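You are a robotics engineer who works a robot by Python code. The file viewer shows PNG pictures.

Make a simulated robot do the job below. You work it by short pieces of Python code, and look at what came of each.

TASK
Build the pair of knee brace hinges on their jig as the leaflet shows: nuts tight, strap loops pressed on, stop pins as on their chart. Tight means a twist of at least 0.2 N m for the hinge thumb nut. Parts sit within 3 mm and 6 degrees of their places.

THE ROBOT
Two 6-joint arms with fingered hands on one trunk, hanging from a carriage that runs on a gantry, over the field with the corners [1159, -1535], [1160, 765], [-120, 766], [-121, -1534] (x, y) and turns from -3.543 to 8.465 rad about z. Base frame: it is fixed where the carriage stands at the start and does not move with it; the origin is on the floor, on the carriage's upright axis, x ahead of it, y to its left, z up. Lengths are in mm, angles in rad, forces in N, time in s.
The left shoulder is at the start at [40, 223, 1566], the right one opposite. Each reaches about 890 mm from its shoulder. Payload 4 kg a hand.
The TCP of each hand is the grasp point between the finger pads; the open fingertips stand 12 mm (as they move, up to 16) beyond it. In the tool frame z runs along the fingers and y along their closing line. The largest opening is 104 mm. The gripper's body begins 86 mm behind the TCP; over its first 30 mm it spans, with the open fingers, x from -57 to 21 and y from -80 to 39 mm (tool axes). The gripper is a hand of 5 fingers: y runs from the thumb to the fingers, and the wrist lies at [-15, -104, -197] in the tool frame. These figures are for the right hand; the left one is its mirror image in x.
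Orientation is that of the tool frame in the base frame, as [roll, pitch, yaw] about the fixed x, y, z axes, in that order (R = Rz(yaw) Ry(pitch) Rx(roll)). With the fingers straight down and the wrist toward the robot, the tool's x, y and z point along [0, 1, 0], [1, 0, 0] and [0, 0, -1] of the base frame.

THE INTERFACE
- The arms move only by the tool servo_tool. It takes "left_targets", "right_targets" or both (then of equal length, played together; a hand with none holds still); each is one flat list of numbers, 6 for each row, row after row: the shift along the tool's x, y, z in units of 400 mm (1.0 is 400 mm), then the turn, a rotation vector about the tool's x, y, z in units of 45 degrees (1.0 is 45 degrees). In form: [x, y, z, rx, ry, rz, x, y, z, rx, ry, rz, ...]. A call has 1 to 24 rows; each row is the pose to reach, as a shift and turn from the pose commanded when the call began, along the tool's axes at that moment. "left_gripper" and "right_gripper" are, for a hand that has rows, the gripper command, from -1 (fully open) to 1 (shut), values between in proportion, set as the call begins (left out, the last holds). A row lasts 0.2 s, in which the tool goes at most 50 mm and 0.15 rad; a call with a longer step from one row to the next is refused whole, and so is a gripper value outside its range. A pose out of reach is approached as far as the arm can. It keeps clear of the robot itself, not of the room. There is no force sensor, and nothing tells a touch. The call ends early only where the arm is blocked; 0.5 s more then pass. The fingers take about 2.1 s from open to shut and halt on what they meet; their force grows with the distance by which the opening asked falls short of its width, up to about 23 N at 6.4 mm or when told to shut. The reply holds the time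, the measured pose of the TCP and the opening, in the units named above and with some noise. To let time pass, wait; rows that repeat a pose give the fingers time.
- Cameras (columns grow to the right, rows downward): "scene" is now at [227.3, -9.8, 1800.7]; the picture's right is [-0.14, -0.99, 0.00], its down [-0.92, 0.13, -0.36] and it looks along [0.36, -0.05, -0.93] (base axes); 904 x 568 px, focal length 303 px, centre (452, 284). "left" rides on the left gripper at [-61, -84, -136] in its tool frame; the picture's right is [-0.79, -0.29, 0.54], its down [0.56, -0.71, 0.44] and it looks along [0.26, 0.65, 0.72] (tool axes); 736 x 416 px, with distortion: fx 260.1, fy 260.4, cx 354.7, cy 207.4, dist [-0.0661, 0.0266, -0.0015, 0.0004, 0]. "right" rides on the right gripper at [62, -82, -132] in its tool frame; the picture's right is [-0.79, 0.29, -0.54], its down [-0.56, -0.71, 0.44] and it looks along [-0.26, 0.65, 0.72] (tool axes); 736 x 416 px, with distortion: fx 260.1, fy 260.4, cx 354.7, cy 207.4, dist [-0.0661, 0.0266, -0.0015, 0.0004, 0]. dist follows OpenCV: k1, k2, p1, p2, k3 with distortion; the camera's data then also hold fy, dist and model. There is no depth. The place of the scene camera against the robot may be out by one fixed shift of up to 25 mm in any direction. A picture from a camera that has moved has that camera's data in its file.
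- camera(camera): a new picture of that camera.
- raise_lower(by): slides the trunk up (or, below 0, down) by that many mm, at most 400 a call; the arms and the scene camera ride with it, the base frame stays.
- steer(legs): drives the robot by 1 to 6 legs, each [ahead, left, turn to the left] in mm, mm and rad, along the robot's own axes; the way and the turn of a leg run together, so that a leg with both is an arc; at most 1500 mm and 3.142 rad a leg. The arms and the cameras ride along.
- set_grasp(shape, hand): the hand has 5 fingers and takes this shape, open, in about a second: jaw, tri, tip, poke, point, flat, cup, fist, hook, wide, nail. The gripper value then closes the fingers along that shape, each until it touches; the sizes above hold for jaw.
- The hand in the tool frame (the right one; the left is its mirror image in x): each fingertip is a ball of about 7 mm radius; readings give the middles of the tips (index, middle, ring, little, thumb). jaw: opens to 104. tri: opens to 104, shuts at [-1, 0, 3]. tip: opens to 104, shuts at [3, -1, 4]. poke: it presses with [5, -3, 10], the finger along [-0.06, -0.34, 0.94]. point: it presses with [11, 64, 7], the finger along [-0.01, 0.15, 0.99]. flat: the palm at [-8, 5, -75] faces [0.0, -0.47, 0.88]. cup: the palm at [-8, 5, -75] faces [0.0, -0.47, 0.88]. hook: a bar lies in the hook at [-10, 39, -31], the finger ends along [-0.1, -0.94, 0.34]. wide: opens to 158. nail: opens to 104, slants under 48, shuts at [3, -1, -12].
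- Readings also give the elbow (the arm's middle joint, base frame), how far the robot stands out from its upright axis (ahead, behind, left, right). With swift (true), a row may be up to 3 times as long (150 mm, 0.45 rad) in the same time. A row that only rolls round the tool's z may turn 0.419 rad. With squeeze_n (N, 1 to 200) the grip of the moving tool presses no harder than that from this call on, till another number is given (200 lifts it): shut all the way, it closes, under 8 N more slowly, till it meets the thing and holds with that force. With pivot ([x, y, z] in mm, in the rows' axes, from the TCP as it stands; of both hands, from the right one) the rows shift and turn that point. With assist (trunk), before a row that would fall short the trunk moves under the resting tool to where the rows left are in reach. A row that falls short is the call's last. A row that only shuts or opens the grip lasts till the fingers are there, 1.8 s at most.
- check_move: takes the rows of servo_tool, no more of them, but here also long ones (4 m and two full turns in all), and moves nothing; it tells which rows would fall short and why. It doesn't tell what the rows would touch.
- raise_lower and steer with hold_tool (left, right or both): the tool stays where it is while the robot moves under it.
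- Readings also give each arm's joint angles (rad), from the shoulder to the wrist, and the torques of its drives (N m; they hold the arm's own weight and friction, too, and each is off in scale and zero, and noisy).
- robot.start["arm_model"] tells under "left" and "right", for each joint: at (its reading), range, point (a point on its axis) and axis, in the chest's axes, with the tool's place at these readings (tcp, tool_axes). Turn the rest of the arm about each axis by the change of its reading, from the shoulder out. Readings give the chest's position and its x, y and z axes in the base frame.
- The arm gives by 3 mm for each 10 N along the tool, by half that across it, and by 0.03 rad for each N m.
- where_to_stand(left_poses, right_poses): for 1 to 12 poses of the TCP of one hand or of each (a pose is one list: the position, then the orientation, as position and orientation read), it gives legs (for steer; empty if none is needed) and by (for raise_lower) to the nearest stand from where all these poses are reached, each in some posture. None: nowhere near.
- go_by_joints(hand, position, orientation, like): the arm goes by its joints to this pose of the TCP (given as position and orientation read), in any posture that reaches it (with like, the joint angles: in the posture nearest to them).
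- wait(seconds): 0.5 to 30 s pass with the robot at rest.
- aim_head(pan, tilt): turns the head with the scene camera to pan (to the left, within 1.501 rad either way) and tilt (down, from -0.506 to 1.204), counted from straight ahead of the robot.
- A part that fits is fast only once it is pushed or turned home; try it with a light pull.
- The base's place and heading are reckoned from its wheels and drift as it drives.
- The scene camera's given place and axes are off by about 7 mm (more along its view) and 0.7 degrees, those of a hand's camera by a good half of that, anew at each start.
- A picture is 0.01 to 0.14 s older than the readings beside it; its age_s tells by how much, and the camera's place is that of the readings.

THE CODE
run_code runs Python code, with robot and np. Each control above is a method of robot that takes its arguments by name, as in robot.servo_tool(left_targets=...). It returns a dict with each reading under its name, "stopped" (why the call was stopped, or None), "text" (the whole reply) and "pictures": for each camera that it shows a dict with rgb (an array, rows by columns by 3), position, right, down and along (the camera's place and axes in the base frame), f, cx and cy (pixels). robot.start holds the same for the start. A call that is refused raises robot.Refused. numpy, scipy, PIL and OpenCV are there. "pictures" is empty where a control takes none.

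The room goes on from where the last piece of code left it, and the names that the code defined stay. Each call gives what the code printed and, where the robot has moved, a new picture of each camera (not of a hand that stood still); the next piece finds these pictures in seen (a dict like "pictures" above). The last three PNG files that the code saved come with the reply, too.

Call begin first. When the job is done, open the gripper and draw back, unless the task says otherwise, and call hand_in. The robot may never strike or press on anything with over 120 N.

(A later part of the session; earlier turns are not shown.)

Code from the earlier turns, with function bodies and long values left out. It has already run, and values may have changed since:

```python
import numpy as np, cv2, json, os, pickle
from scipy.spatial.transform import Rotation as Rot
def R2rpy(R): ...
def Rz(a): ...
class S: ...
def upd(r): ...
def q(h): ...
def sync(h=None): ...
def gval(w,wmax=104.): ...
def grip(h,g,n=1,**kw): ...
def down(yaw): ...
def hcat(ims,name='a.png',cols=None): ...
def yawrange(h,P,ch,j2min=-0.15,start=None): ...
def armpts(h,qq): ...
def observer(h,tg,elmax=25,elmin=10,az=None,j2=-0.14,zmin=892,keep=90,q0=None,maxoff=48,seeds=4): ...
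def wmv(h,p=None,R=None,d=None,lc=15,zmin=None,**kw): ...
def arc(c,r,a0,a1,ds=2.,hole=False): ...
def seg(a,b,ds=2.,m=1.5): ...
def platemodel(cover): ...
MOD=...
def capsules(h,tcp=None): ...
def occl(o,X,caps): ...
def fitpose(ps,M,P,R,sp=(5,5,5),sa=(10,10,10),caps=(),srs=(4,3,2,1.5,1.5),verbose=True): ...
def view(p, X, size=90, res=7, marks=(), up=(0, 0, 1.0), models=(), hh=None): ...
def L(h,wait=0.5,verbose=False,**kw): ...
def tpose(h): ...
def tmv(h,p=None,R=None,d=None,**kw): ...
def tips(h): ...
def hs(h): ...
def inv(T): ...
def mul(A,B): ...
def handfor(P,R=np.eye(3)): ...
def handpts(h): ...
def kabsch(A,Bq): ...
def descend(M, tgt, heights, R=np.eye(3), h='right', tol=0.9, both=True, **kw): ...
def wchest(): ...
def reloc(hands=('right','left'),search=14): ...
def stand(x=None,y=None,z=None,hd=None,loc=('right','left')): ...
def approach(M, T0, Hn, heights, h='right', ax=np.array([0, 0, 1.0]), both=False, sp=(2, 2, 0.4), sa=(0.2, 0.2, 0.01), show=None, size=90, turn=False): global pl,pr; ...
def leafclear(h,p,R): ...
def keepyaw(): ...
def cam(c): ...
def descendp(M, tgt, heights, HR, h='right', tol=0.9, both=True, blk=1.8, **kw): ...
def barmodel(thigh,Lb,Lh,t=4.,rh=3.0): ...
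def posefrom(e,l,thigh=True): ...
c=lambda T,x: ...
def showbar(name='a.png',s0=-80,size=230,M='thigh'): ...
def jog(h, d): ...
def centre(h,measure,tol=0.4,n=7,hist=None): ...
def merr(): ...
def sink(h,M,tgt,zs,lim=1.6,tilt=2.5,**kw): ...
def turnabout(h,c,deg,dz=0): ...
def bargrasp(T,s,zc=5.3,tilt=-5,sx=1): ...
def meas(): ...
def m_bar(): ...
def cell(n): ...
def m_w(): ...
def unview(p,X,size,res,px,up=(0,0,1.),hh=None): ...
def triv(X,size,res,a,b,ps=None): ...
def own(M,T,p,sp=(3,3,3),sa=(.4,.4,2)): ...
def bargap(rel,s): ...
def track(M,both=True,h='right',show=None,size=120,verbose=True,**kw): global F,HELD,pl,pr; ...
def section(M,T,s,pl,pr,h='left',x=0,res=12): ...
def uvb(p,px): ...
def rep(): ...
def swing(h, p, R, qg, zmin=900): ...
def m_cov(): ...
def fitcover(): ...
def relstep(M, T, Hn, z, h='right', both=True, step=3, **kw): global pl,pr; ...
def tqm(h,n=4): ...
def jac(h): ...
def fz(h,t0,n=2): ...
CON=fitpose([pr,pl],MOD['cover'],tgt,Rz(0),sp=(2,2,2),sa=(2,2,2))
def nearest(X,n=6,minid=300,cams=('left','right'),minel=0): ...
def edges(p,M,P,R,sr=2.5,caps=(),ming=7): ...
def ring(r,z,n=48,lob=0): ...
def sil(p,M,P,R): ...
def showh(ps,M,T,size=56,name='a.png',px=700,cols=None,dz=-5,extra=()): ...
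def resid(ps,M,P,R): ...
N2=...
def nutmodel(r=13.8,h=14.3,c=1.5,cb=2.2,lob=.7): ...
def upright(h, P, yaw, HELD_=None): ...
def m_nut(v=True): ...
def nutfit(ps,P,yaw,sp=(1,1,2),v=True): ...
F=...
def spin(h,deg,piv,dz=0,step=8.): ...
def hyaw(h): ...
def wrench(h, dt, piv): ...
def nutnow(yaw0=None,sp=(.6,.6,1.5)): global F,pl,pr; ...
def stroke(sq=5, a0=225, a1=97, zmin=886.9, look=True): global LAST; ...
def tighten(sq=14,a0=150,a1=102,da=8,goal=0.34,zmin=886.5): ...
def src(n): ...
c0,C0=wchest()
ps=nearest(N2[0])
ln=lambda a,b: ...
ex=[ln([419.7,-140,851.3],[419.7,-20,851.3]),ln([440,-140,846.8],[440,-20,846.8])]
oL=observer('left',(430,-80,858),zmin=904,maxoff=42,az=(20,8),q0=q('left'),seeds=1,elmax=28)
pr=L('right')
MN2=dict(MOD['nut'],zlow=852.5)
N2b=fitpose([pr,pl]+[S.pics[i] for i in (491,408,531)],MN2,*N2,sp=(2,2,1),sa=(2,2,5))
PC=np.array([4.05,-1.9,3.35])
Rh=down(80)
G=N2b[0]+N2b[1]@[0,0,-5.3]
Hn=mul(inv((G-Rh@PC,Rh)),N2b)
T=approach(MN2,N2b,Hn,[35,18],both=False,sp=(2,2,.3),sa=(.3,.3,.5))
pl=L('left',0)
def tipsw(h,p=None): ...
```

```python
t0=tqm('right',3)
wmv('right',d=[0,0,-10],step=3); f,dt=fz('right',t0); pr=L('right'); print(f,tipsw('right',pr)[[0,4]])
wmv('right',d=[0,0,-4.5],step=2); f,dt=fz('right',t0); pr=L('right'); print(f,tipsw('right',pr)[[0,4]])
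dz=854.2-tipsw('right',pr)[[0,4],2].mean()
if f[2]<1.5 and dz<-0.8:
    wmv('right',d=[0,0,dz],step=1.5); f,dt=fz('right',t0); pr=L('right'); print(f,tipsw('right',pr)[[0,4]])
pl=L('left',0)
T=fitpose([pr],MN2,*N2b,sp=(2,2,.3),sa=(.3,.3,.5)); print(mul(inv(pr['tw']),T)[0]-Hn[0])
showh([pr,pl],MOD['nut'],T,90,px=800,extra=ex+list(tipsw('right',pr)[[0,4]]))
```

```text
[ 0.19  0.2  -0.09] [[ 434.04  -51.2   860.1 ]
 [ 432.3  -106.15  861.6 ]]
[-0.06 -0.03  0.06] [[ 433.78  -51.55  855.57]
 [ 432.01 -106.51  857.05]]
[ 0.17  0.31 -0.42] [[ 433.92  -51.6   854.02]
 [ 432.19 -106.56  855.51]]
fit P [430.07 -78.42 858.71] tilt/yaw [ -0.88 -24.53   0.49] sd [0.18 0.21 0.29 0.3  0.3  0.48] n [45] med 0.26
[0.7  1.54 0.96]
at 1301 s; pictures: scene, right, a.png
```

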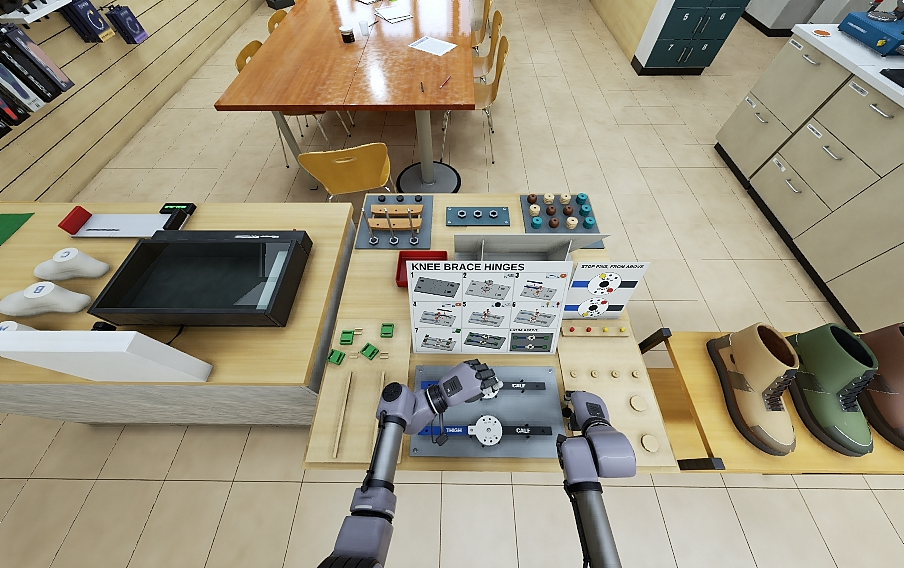

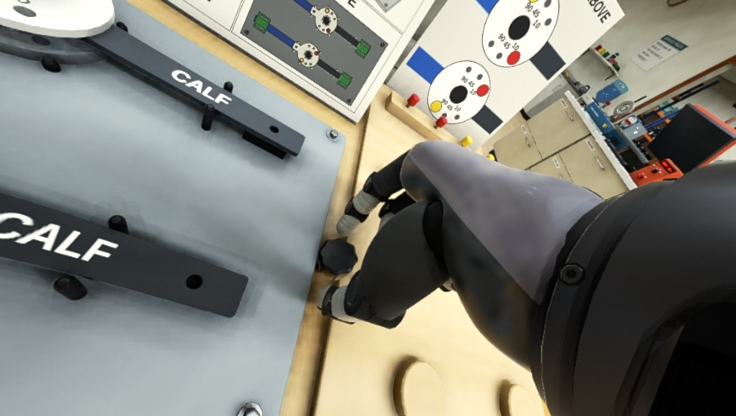

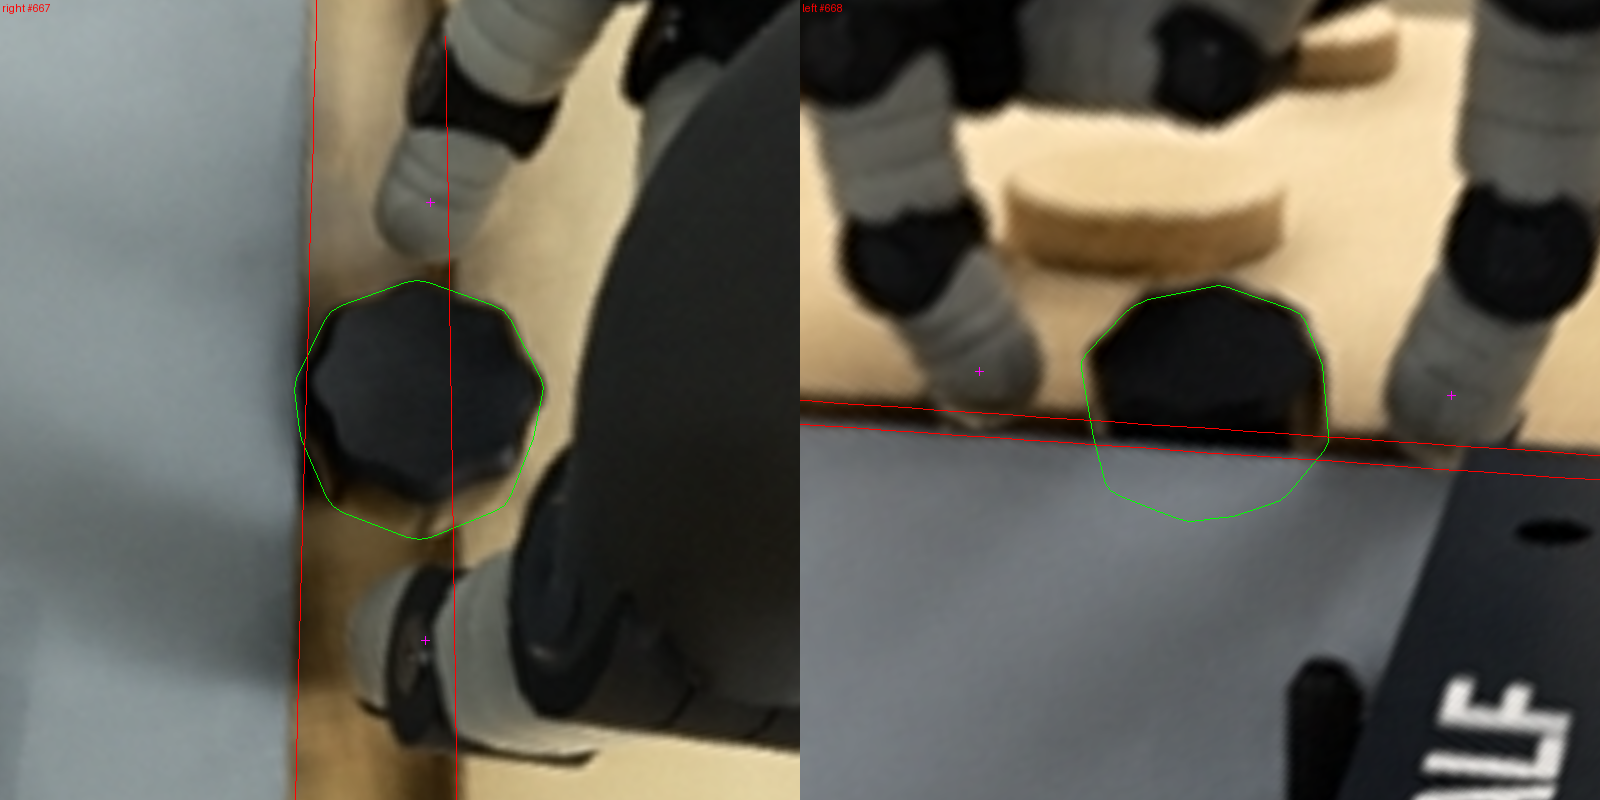

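```python
wmv('right',d=[-1.3,0,-1.3]); pr=L('right'); print(tipsw('right',pr)[[0,4]],fz('right',t0)[0])
grip('right',gval(31),squeeze_n=6); grip('right',gval(20),squeeze_n=6); upd(robot.wait(seconds=0.5)); hs('right')
pr=L('right'); pl=L('left',0); T=fitpose([pr,pl],MN2,*N2b,sp=(2,2,1),sa=(3,3,10)); HELD=mul(inv(pr['tw']),T)
ims=[view(p,T[0]+[0,0,-5],80,6.5,marks=sil(p,MOD['nut'],*T)) for p in (pr,pl)]
if 22<S.r['right_width']<30:
    wmv('right',d=[1,0,6],step=2); wmv('right',d=[1,0,14],step=4)
    track(MOD['nut'],sa=(10,10,10),sp=(3,3,3)); hs('right')
    ims+=[view(p,F[0]+[0,0,-5],80,6.5,marks=sil(p,MOD['nut'],*F)) for p in (pr,pl)]
hcat(ims,'a.png',2)
```

```text
[[ 432.52  -50.19  852.22]
 [ 430.78 -105.15  853.69]] [ 0.24  0.2  -0.37]
right t 1306.0 meas-cmd [ 0.37  2.26 -1.39] [-0.2  -0.06 -0.06] w 22.5 tq [ 5.29  0.31  7.49 -0.85  0.55 -0.03] tips [[6.8, 17.8, 3.9], [-10.5, -2.9, -56.3], [-1.0, -18.1, 3.5]]
fit P [430.05 -77.08 859.93] tilt/yaw [ -3.51 -25.05   4.11] sd [0.11 0.25 0.22 1.28 1.39 1.43] n [40, 27] med 0.16
fit P [431.8  -77.46 879.9 ] tilt/yaw [ -6.54 -20.89   8.68] sd [0.1  0.17 0.09 0.87 0.71 1.07] n [57, 50] med 0.21
   held [ 5.34  0.03 -3.21] off [-1.51  1.06 -0.03] lm [10, 0] w 21.2 tq [ 5.37  0.4   7.85 -0.87  0.59 -0.07]
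right t 1309.7 meas-cmd [0.67 1.76 0.01] [-0.2  -0.06 -0.06] w 21.2 tq [ 5.37  0.4   7.85 -0.87  0.59 -0.07] tips [[6.8, 17.8, 3.9], [-10.1, -1.8, -58.2], [-0.5, -17.8, 2.9]]
at 1310 s; pictures: scene, right, a.png
```

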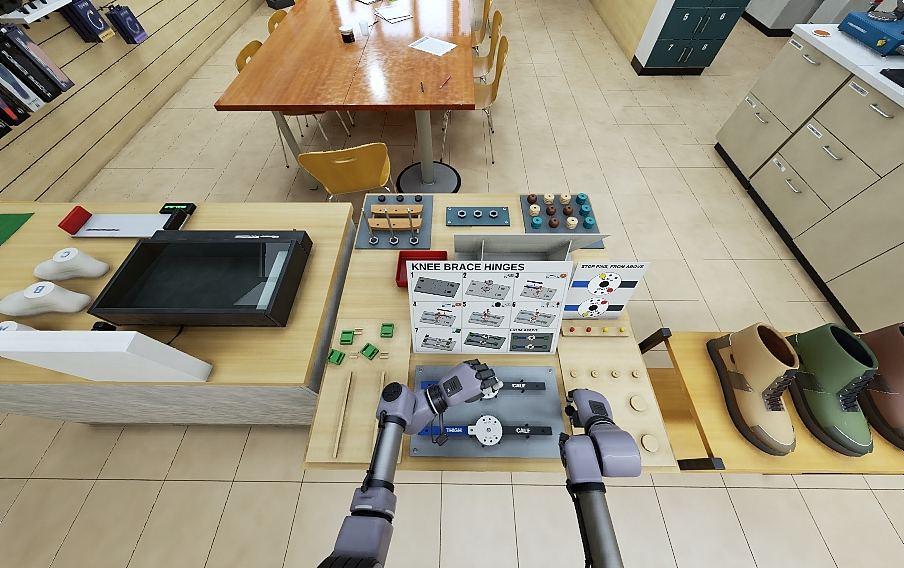

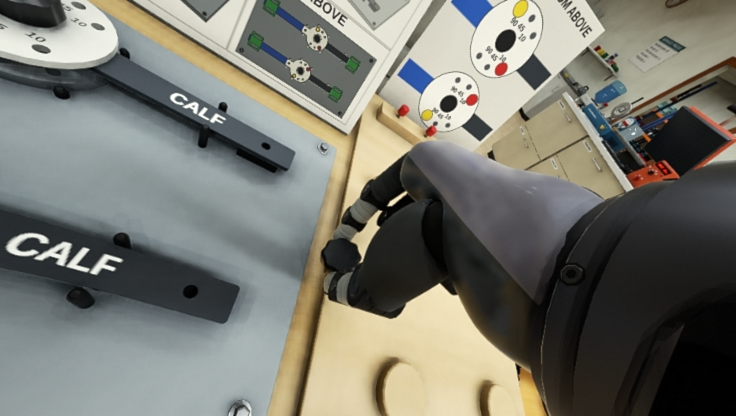

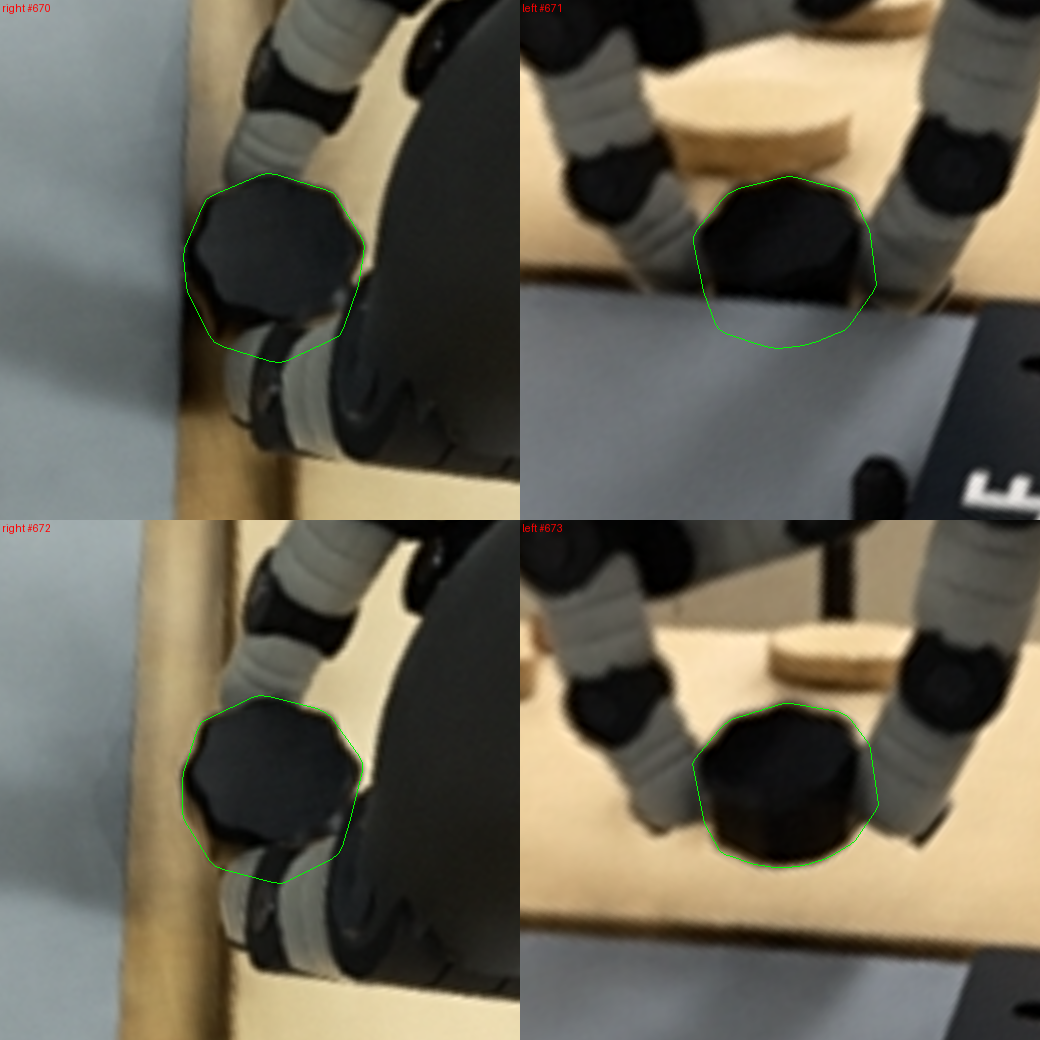

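```python
grip('right',gval(15),squeeze_n=6); hs('right')
HELD=(HELD[0],mul(inv(pr['tw']),(F[0],Rot.from_euler('xyz',[-3,-22,8],degrees=True).as_matrix()))[1])
PADT=np.array([505.,-55,857.3])
wmv('right',d=[0,0,12],step=6)
tmv('right',*upright('right',PADT+[0,0,14.3+20],80),step=15)
track(MOD['nut'],sa=(6,6,10),sp=(3,3,3)); hs('right')
P_=fitpose([pr,pl],MOD['pad'],np.array([512,-55,857.3]),np.eye(3),sp=(2,2,.5),sa=(.01,.01,.01))
showh([pr,pl],MOD['nut'],F,90,px=800,dz=-12)
```

```text
right t 1310.3 meas-cmd [0.67 1.76 0.01] [-0.2  -0.06 -0.06] w 20.1 tq [ 4.99  0.3   7.98 -0.86  0.54 -0.04] tips [[6.8, 17.8, 3.9], [-9.7, -2.7, -56.9], [-0.5, -17.8, 2.9]]
fit P [504.23 -56.96 892.12] tilt/yaw [ 1.31 -1.25  2.34] sd [0.07 0.15 0.09 1.   0.54 1.15] n [59, 35] med 0.12
   held [ 5.35 -1.03 -3.03] off [-2.02  0.14  0.59] lm [27, 0] w 21.1 tq [ 6.69  6.83  7.2  -0.52  0.52 -0.08]
right t 1313.2 meas-cmd [0.03 1.6  0.07] [-0.17 -0.35 -0.09] w 21.1 tq [ 6.69  6.83  7.2  -0.52  0.52 -0.08] tips [[6.8, 17.8, 3.9], [-9.7, -2.7, -56.9], [-0.5, -17.8, 2.9]]
fit P [512.9  -53.43 856.76] tilt/yaw [ 0. -0. -0.] sd [0.23 0.2  0.1  0.01 0.01 0.01] n [8, 58] med 0.16
at 1313 s; pictures: scene, right, a.png
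```

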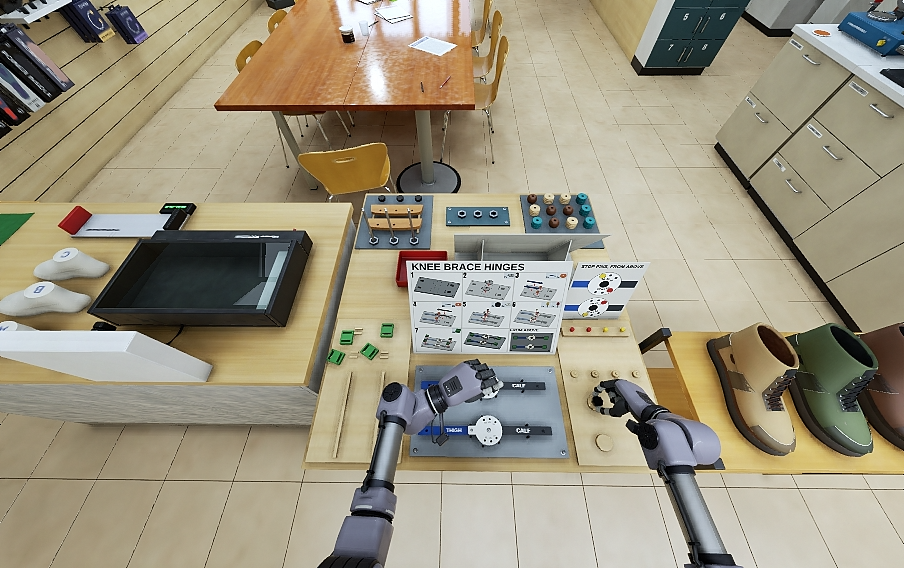

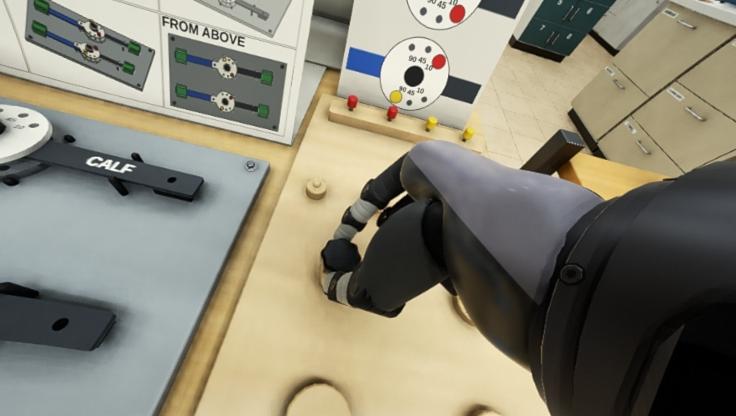

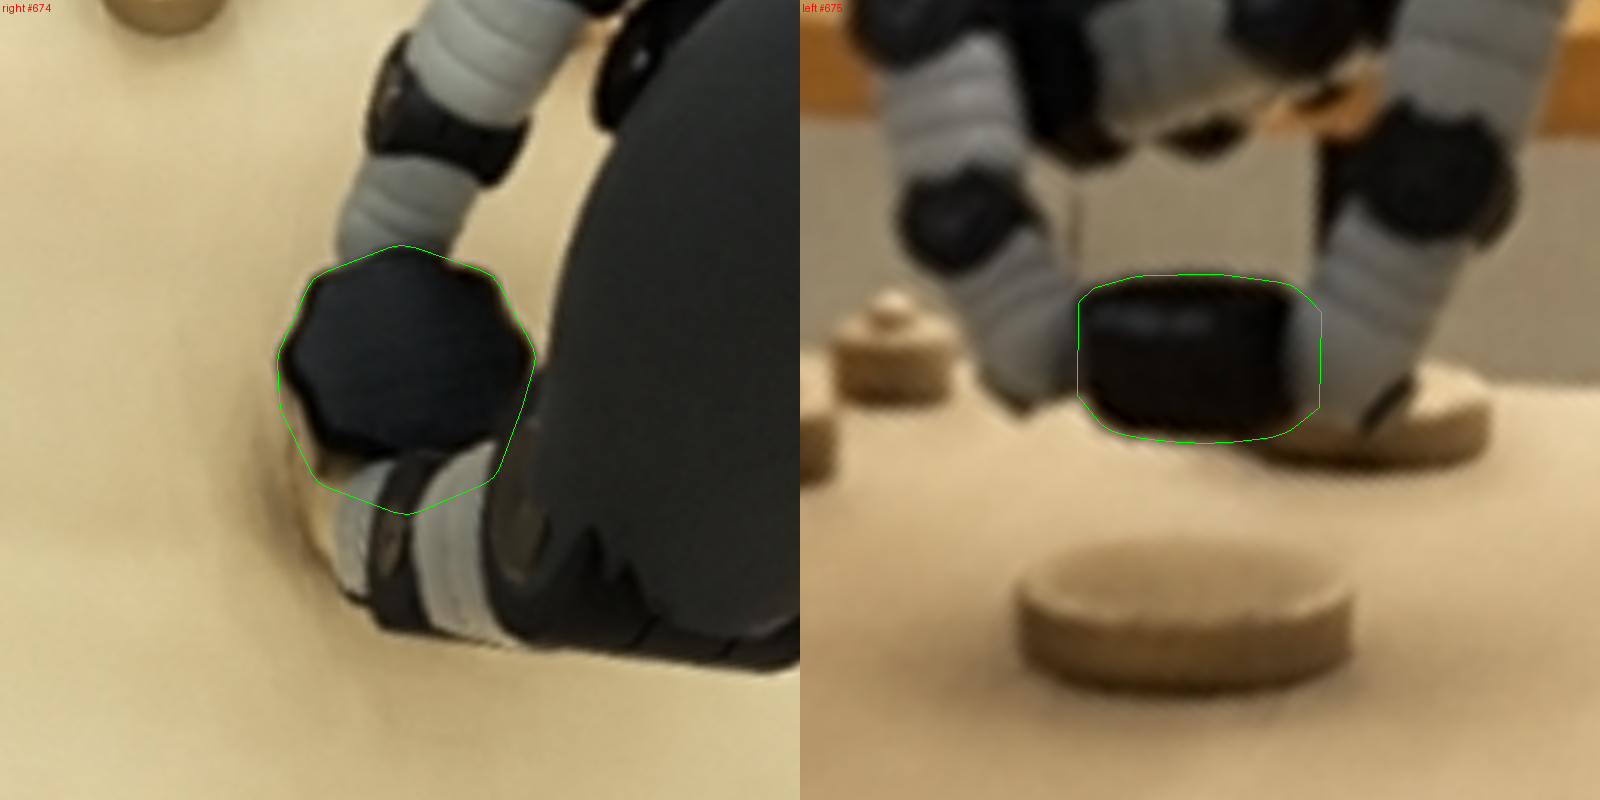

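```python
wmv('right',d=[2,3,-16],step=4); t0=tqm('right',3)
for k in range(4):
    wmv('right',d=[0,0,-1.6]); f,dt=fz('right',t0); track(MOD['nut'],sa=(3,3,8),sp=(2,2,2),verbose=False); print(k,f,F[0],np.degrees(R2rpy(F[1])))
    if f[2]>1.2: break
grip('right',gval(28),squeeze_n=6); grip('right',gval(42)); wmv('right',d=[6,0,25],step=6); wmv('right',d=[0,0,30],step=15)
upd(robot.set_grasp(shape='tri',hand='right')); sync(); grip('right',gval(42))
tmv('right',F[0]+[0,0,45],down(115),step=15)
pr=L('right'); pl=L('left',0)
N3=fitpose([pr,pl],MOD['nut'],F[0],Rz(3),sp=(3,3,1),sa=(.1,.1,10))
showh([pr,pl],MOD['nut'],N3,90,px=800,dz=-5)
```

```text
0 [ 0.19 -0.23  0.41] [505.73 -53.06 873.1 ] [  4.28 -10.04  -5.83]
1 [-0.05  0.14  2.71] [506.36 -53.62 872.76] [ 3.37 -6.22  0.75]
fit P [507.23 -54.38 872.27] tilt/yaw [-0.01 -0.03 -1.91] sd [0.09 0.07 0.09 0.1  0.1  0.93] n [65, 57] med 0.24
at 1329 s; pictures: scene, right, a.png
```

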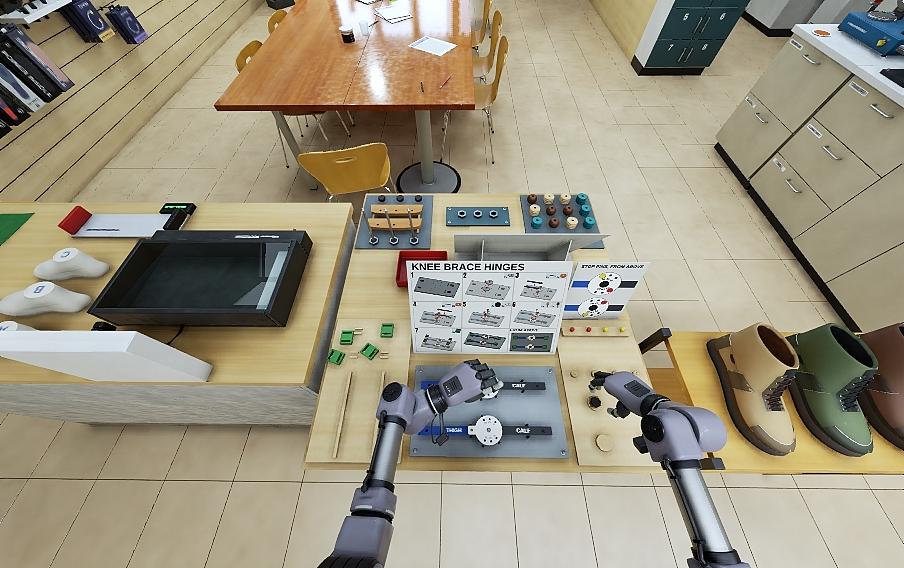

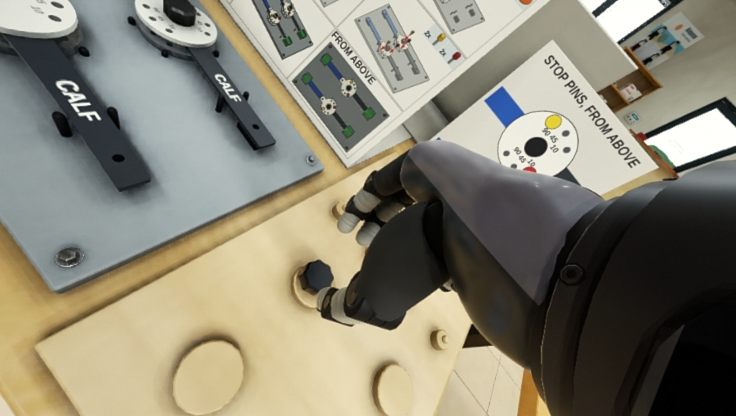

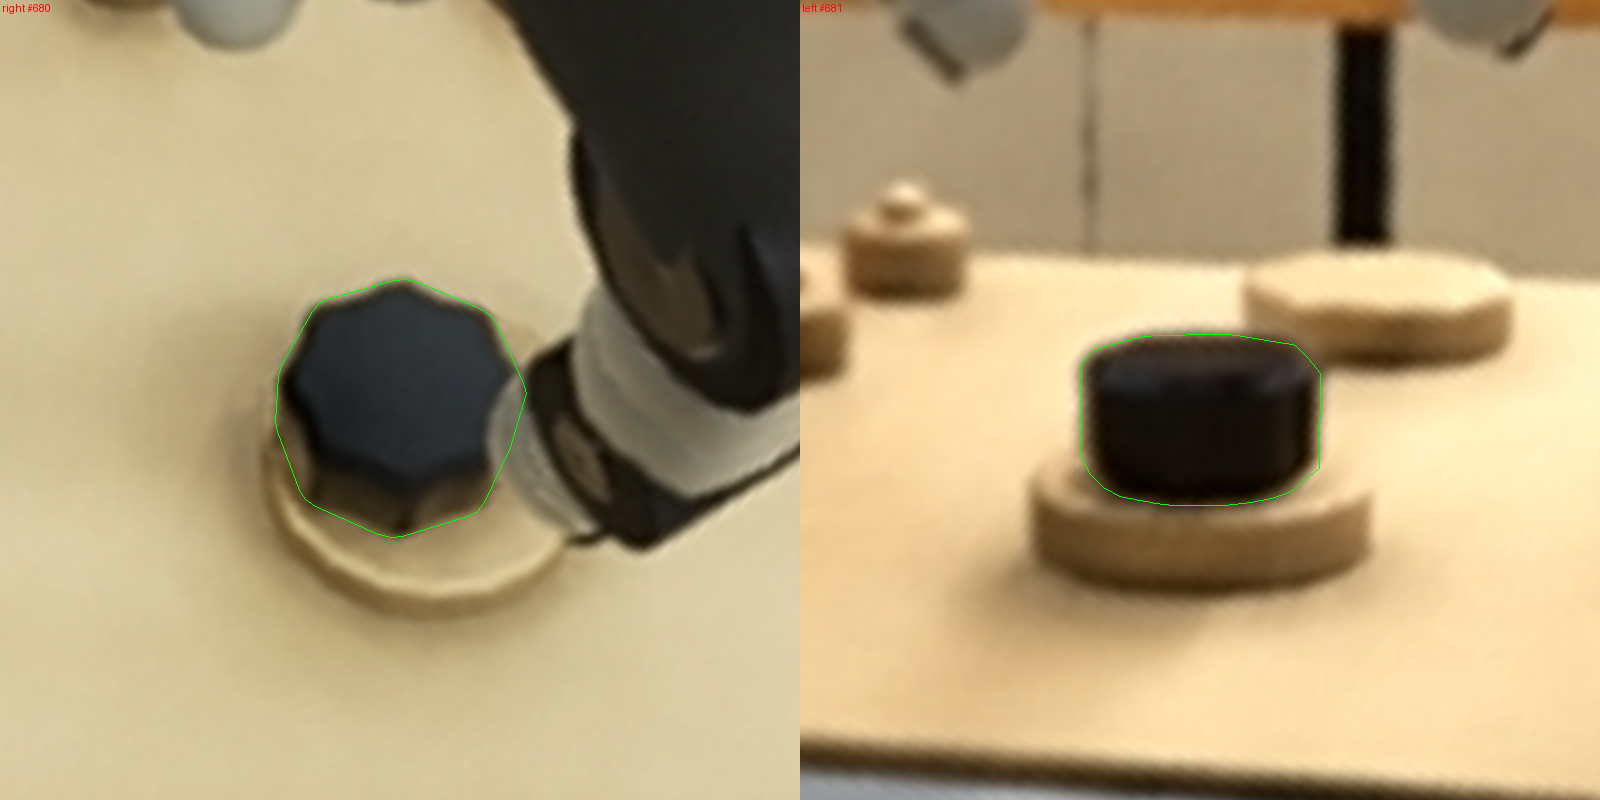

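```python
Hn=(np.array([-1.8,-0.3,-0.5]),down(113).T@N3[1])
T=approach(MOD['nut'],N3,Hn,[22],both=True,sp=(2,2,1),sa=(.1,.1,5))
T=relstep(MOD['nut'],T,Hn,10,sa=(.1,.1,5))
T=relstep(MOD['nut'],T,Hn,0,sa=(.1,.1,5)); HELD=mul(inv(pr['tw']),T)
ims=[view(p,T[0]+[0,0,-5],80,6.5,marks=sil(p,MOD['nut'],*T)) for p in (pr,pl)]
grip('right',gval(30),squeeze_n=8); grip('right',gval(15),squeeze_n=8); upd(robot.wait(seconds=0.5)); hs('right')
wmv('right',d=[0,0,10],step=3); wmv('right',d=[0,0,20],step=10)
track(MOD['nut'],sa=(4,4,8),sp=(3,3,3)); hs('right')
hcat(ims+[view(p,F[0]+[0,0,-5],80,6.5,marks=sil(p,MOD['nut'],*F)) for p in (pr,pl)],'a.png',2)
```

```text
z 22 part [507.17 -54.65 872.29] [-0.01 -0.05  6.63] in hand [-1.45  0.55 21.63] err [0.35 0.85 0.13] off [-0.81 -2.99  0.45] lm 30 tq [6.67 7.29 0.46]
  z 10 part [507.16 -54.63 872.27] in hand [-2.44  0.18  9.02] err [-0.64  0.48 -0.48] tq [ 6.9   6.16  7.38 -0.43  0.49]
  z 0 part [507.37 -54.65 872.21] in hand [-1.54 -1.95  0.76] err [ 0.26 -1.65  1.26] tq [ 6.7   5.77  7.36 -0.43  0.45]
right t 1336.4 meas-cmd [ 0.8  -0.94  1.84] [0.08 0.39 0.14] w 19.2 tq [ 7.24  5.98  7.1  -0.43  0.45 -0.07] tips [[6.6, 14.6, 4.0], [-9.5, 16.8, 4.5], [-0.2, -18.3, 3.1]]
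fit P [507.12 -52.79 902.71] tilt/yaw [0.16 0.53 8.51] sd [0.1  0.15 0.09 0.95 0.51 1.86] n [29, 32] med 0.12
   held [-2.93  0.18 -0.35] off [-2.12 -2.72  0.55] lm [33, 0] w 20.2 tq [ 7.03  6.8   7.44 -0.45  0.53 -0.07]
right t 1338.9 meas-cmd [-1.2  -1.14  1.34] [0.08 0.39 0.14] w 20.2 tq [ 7.03  6.8   7.44 -0.45  0.53 -0.07] tips [[6.6, 14.6, 4.0], [-10.6, 16.6, 3.1], [-0.2, -18.3, 3.1]]
at 1339 s; pictures: scene, right, a.png
```

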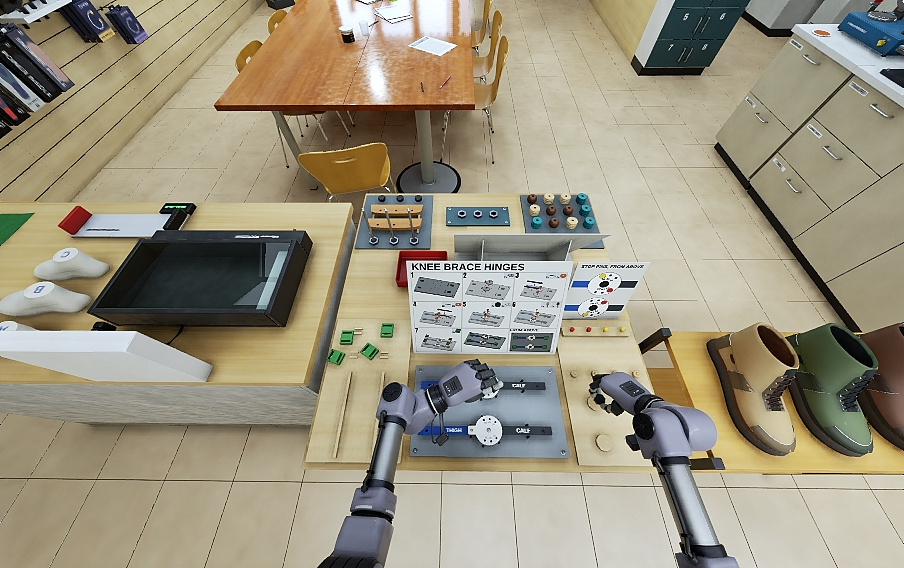

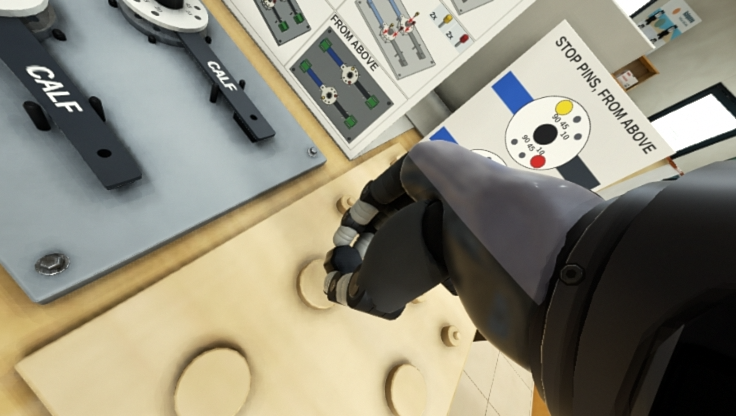

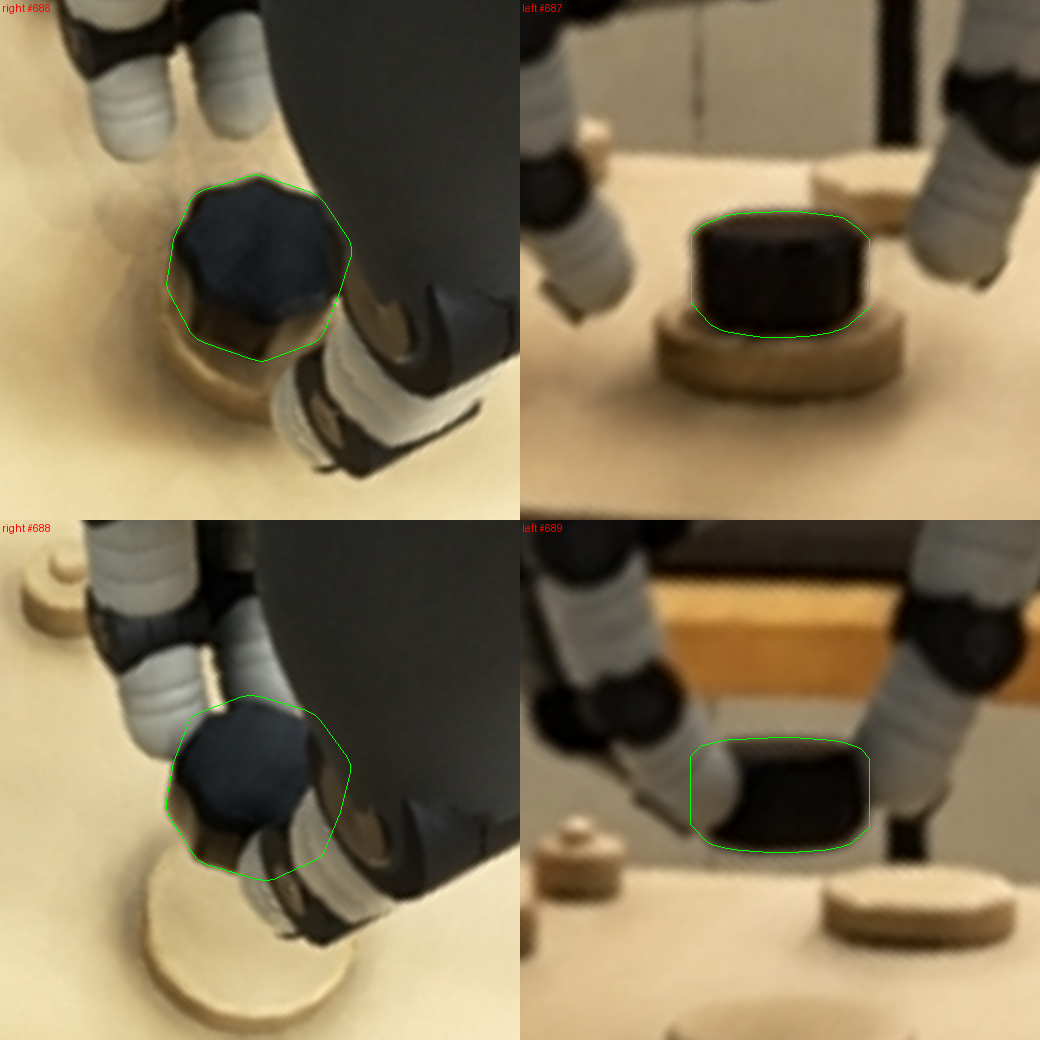

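```python
HA=HELD
tmv('right',[480,-70,935],down(122),step=20); wmv('left',d=[0,-20,15])
stand(-5,-560,1490)
oLn=observer('left',(220,-125,880),zmin=902,maxoff=42,az=(27,3),q0=q('left'),seeds=1,elmax=24)
wmv('left',*oLn,zmin=897)
STN=np.array([219.8,-124.5,878.3])
tmv('right',*upright('right',STN+[0,0,14.3+25],122),step=20); tmv('right',*upright('right',STN+[0,0,14.3+12],122),step=5)
track(MOD['nut'],sa=(3,3,8),sp=(3,3,3)); CON=fitpose([pr,pl],MOD['cover'],*CON,sp=(1,1,1),sa=(1,1,1))
hcat([view(p,STN+[0,0,5],80,10,models=[(MOD['cover'],*CON)],marks=sil(p,MOD['nut'],*F)+[STN]) for p in (pr,pl)],'a.png')
```

```text
stand [  -4.29 -557.63 1489.26] hd 89.92
  reloc right n 78 med 0.04 dp [-1.02 -1.83  0.65] [ 0.08  0.09 -0.11]
  WB yaw -0.02 shift at the jig [ 0.37 -0.14  0.11] chest [  -6.08 -558.87 1489.91]
observer left p [ 56.07 -96.82 983.17] d 286 px 584 271 el 16 az 24 cost 212 zmin 902 x range -229.0 79.0 q [ 0.03 -0.14  0.    1.22  1.9  -1.04 -2.15]
fit P [ 220.17 -123.94  904.32] tilt/yaw [-0.01 -2.18 11.58] sd [0.09 0.12 0.05 0.56 0.38 2.01] n [25, 49] med 0.10
   held [-2.78  0.77  1.16] off [0.8  0.15 1.24] lm [55, 45] w 19.4 tq [ 7.01  0.67  8.04 -0.36  0.42 -0.05]
fit P [ 219.89 -124.58  871.91] tilt/yaw [ 0.04 -0.3   0.53] sd [0.06 0.05 0.03 0.06 0.06 0.09] n [102, 242] med 0.14
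at 1349 s; pictures: scene, right, left, a.png
```

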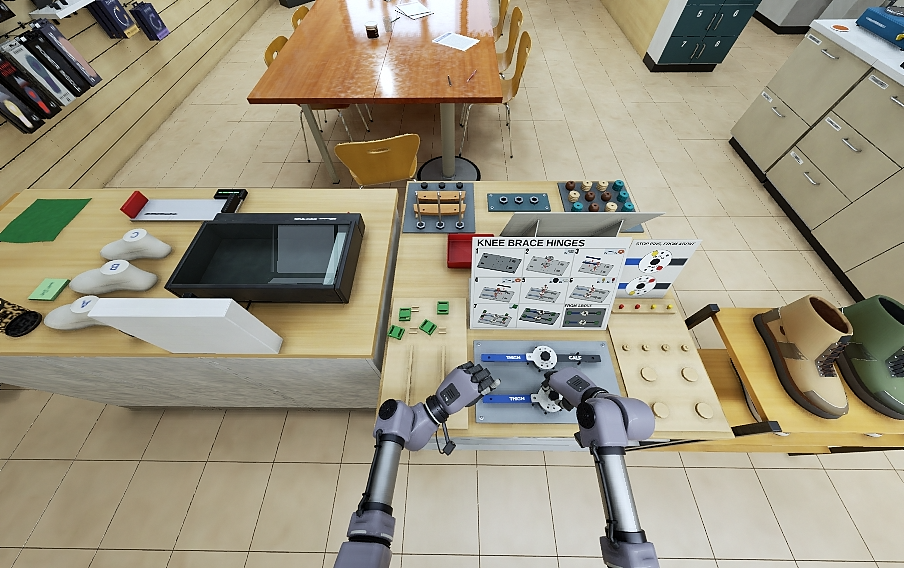

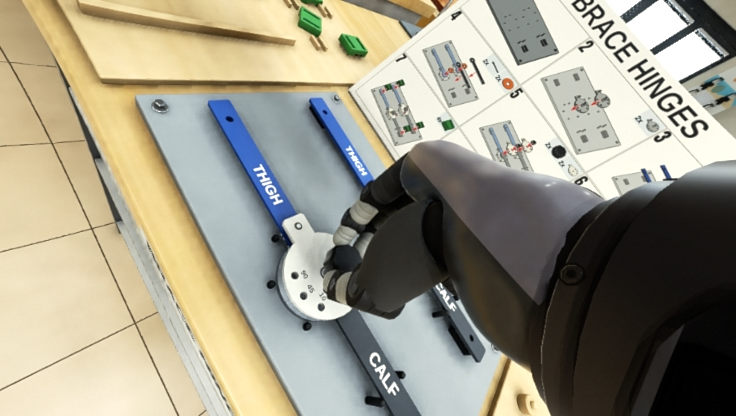

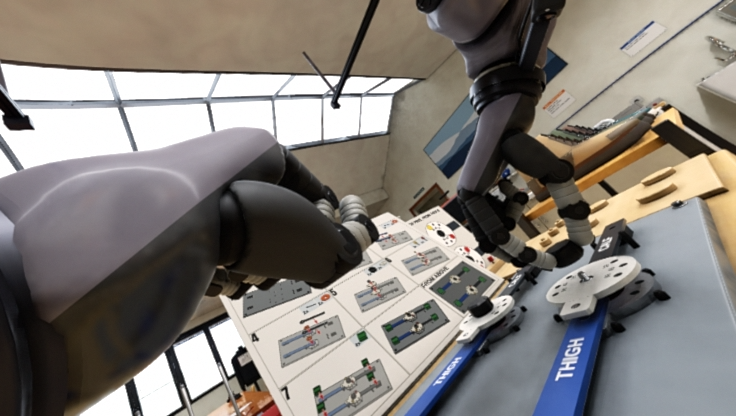

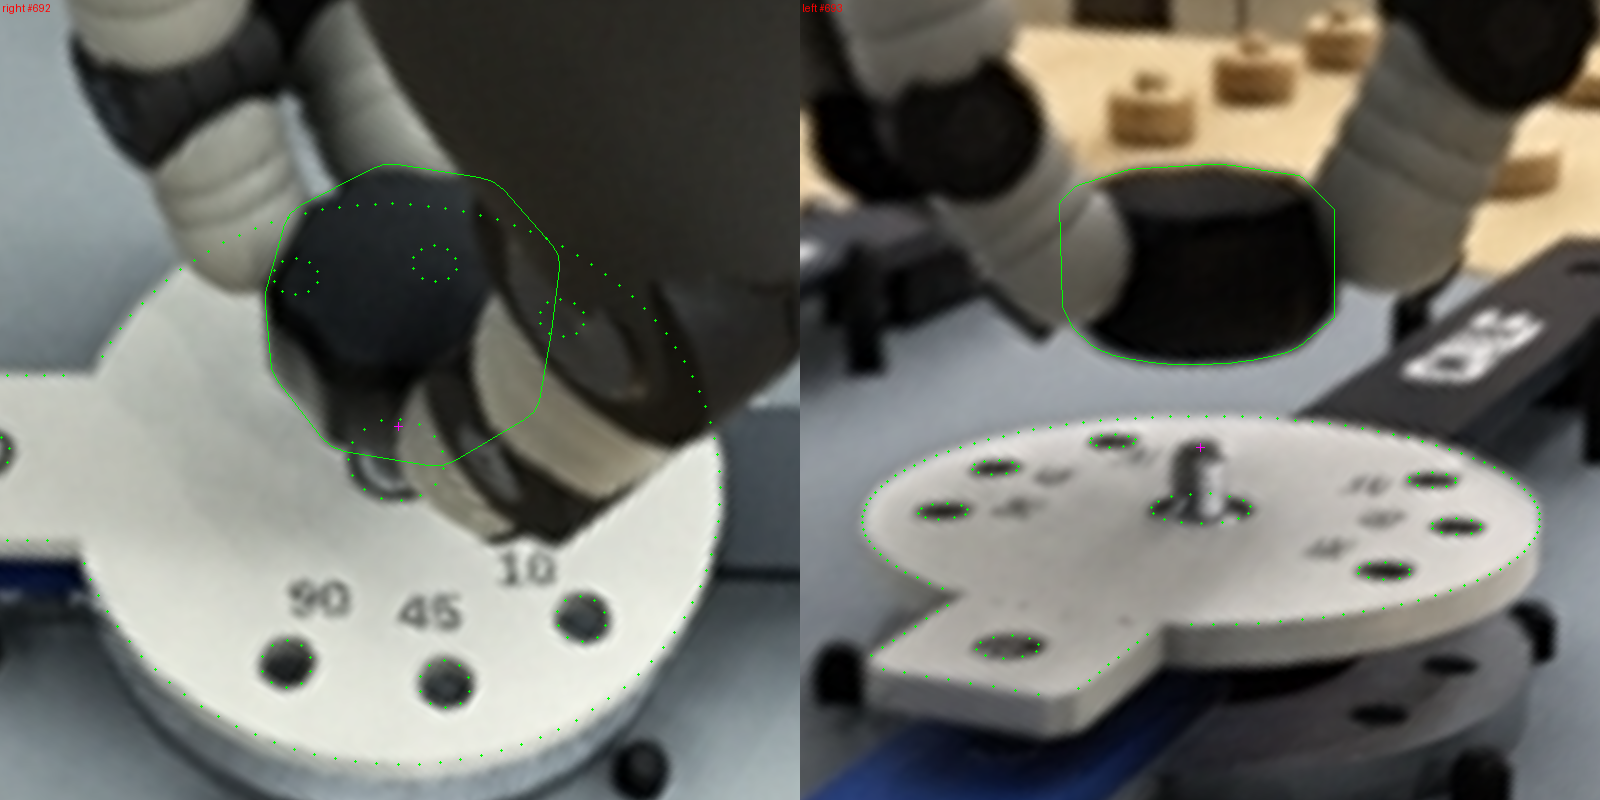

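```python
ST=np.array([219.85,-124.5,878.3])
def m_nut(v=True):
    global F,HELD
    track(MOD['nut'],sa=(1.,1.,8),sp=(2,2,2),verbose=False); b=F[0]+F[1]@[0,0,-9]
    if v: print('      nut top %.2f'%F[0][2],'err',(b-ST)[:2],'tilt',np.degrees(R2rpy(F[1])),'held',HELD[0],'w',S.r['right_width'])
    return (b-ST)[:2]
HELD=(HELD[0],Rot.from_rotvec(0.5*Rot.from_matrix(HA[1]@HELD[1].T).as_rotvec()).as_matrix()@HELD[1])
wmv('right',d=[0,0,-9.5],step=2.5)
ok=centre('right',m_nut,tol=0.4,n=6); t0=tqm('right',4)
for k in range(8):
    wmv('right',d=[0,0,-1.3]); f,dt=fz('right',t0); m_nut(); print(k,'force',f)
    if f[2]>2: break
showh([pr,pl],MOD['nut'],F,70,px=800,dz=-12,extra=[ST])
```

```text
nut top 894.69 err [1.17 0.82] tilt [-0.77 -2.28 11.  ] held [-3.3   1.24  1.5 ] w 19.3
   centre 0 err [1.17 0.82]
      nut top 893.95 err [0.2  0.45] tilt [-0.63 -2.06 10.17] held [-3.25  0.92  1.32] w 19.3
   centre 1 err [0.2  0.45]
      nut top 893.57 err [-0.24  0.14] tilt [ 0.09 -1.8  11.93] held [-2.99  0.84  1.81] w 18.5
   centre 2 err [-0.24  0.14]
      nut top 892.02 err [0.13 0.3 ] tilt [ 0.11 -1.53 13.76] held [-3.33  0.92  1.82] w 18.5
0 force [-0.01 -0.1  -0.11]
      nut top 890.97 err [0.09 0.24] tilt [ 0.12 -1.65 13.73] held [-3.32  0.8   1.7 ] w 18.5
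1 force [ 0.06  0.09 -0.1 ]
      nut top 889.59 err [0.42 0.02] tilt [-0.25 -1.51 13.47] held [-3.4   0.76  1.79] w 18.0
2 force [-0.13 -0.34  1.07]
      nut top 889.60 err [0.35 0.12] tilt [-0.44 -1.57 13.62] held [-3.43  0.64  1.23] w 17.8
3 force [ 0.4  -1.14  3.6 ]
at 1364 s; pictures: scene, right, a.png
```

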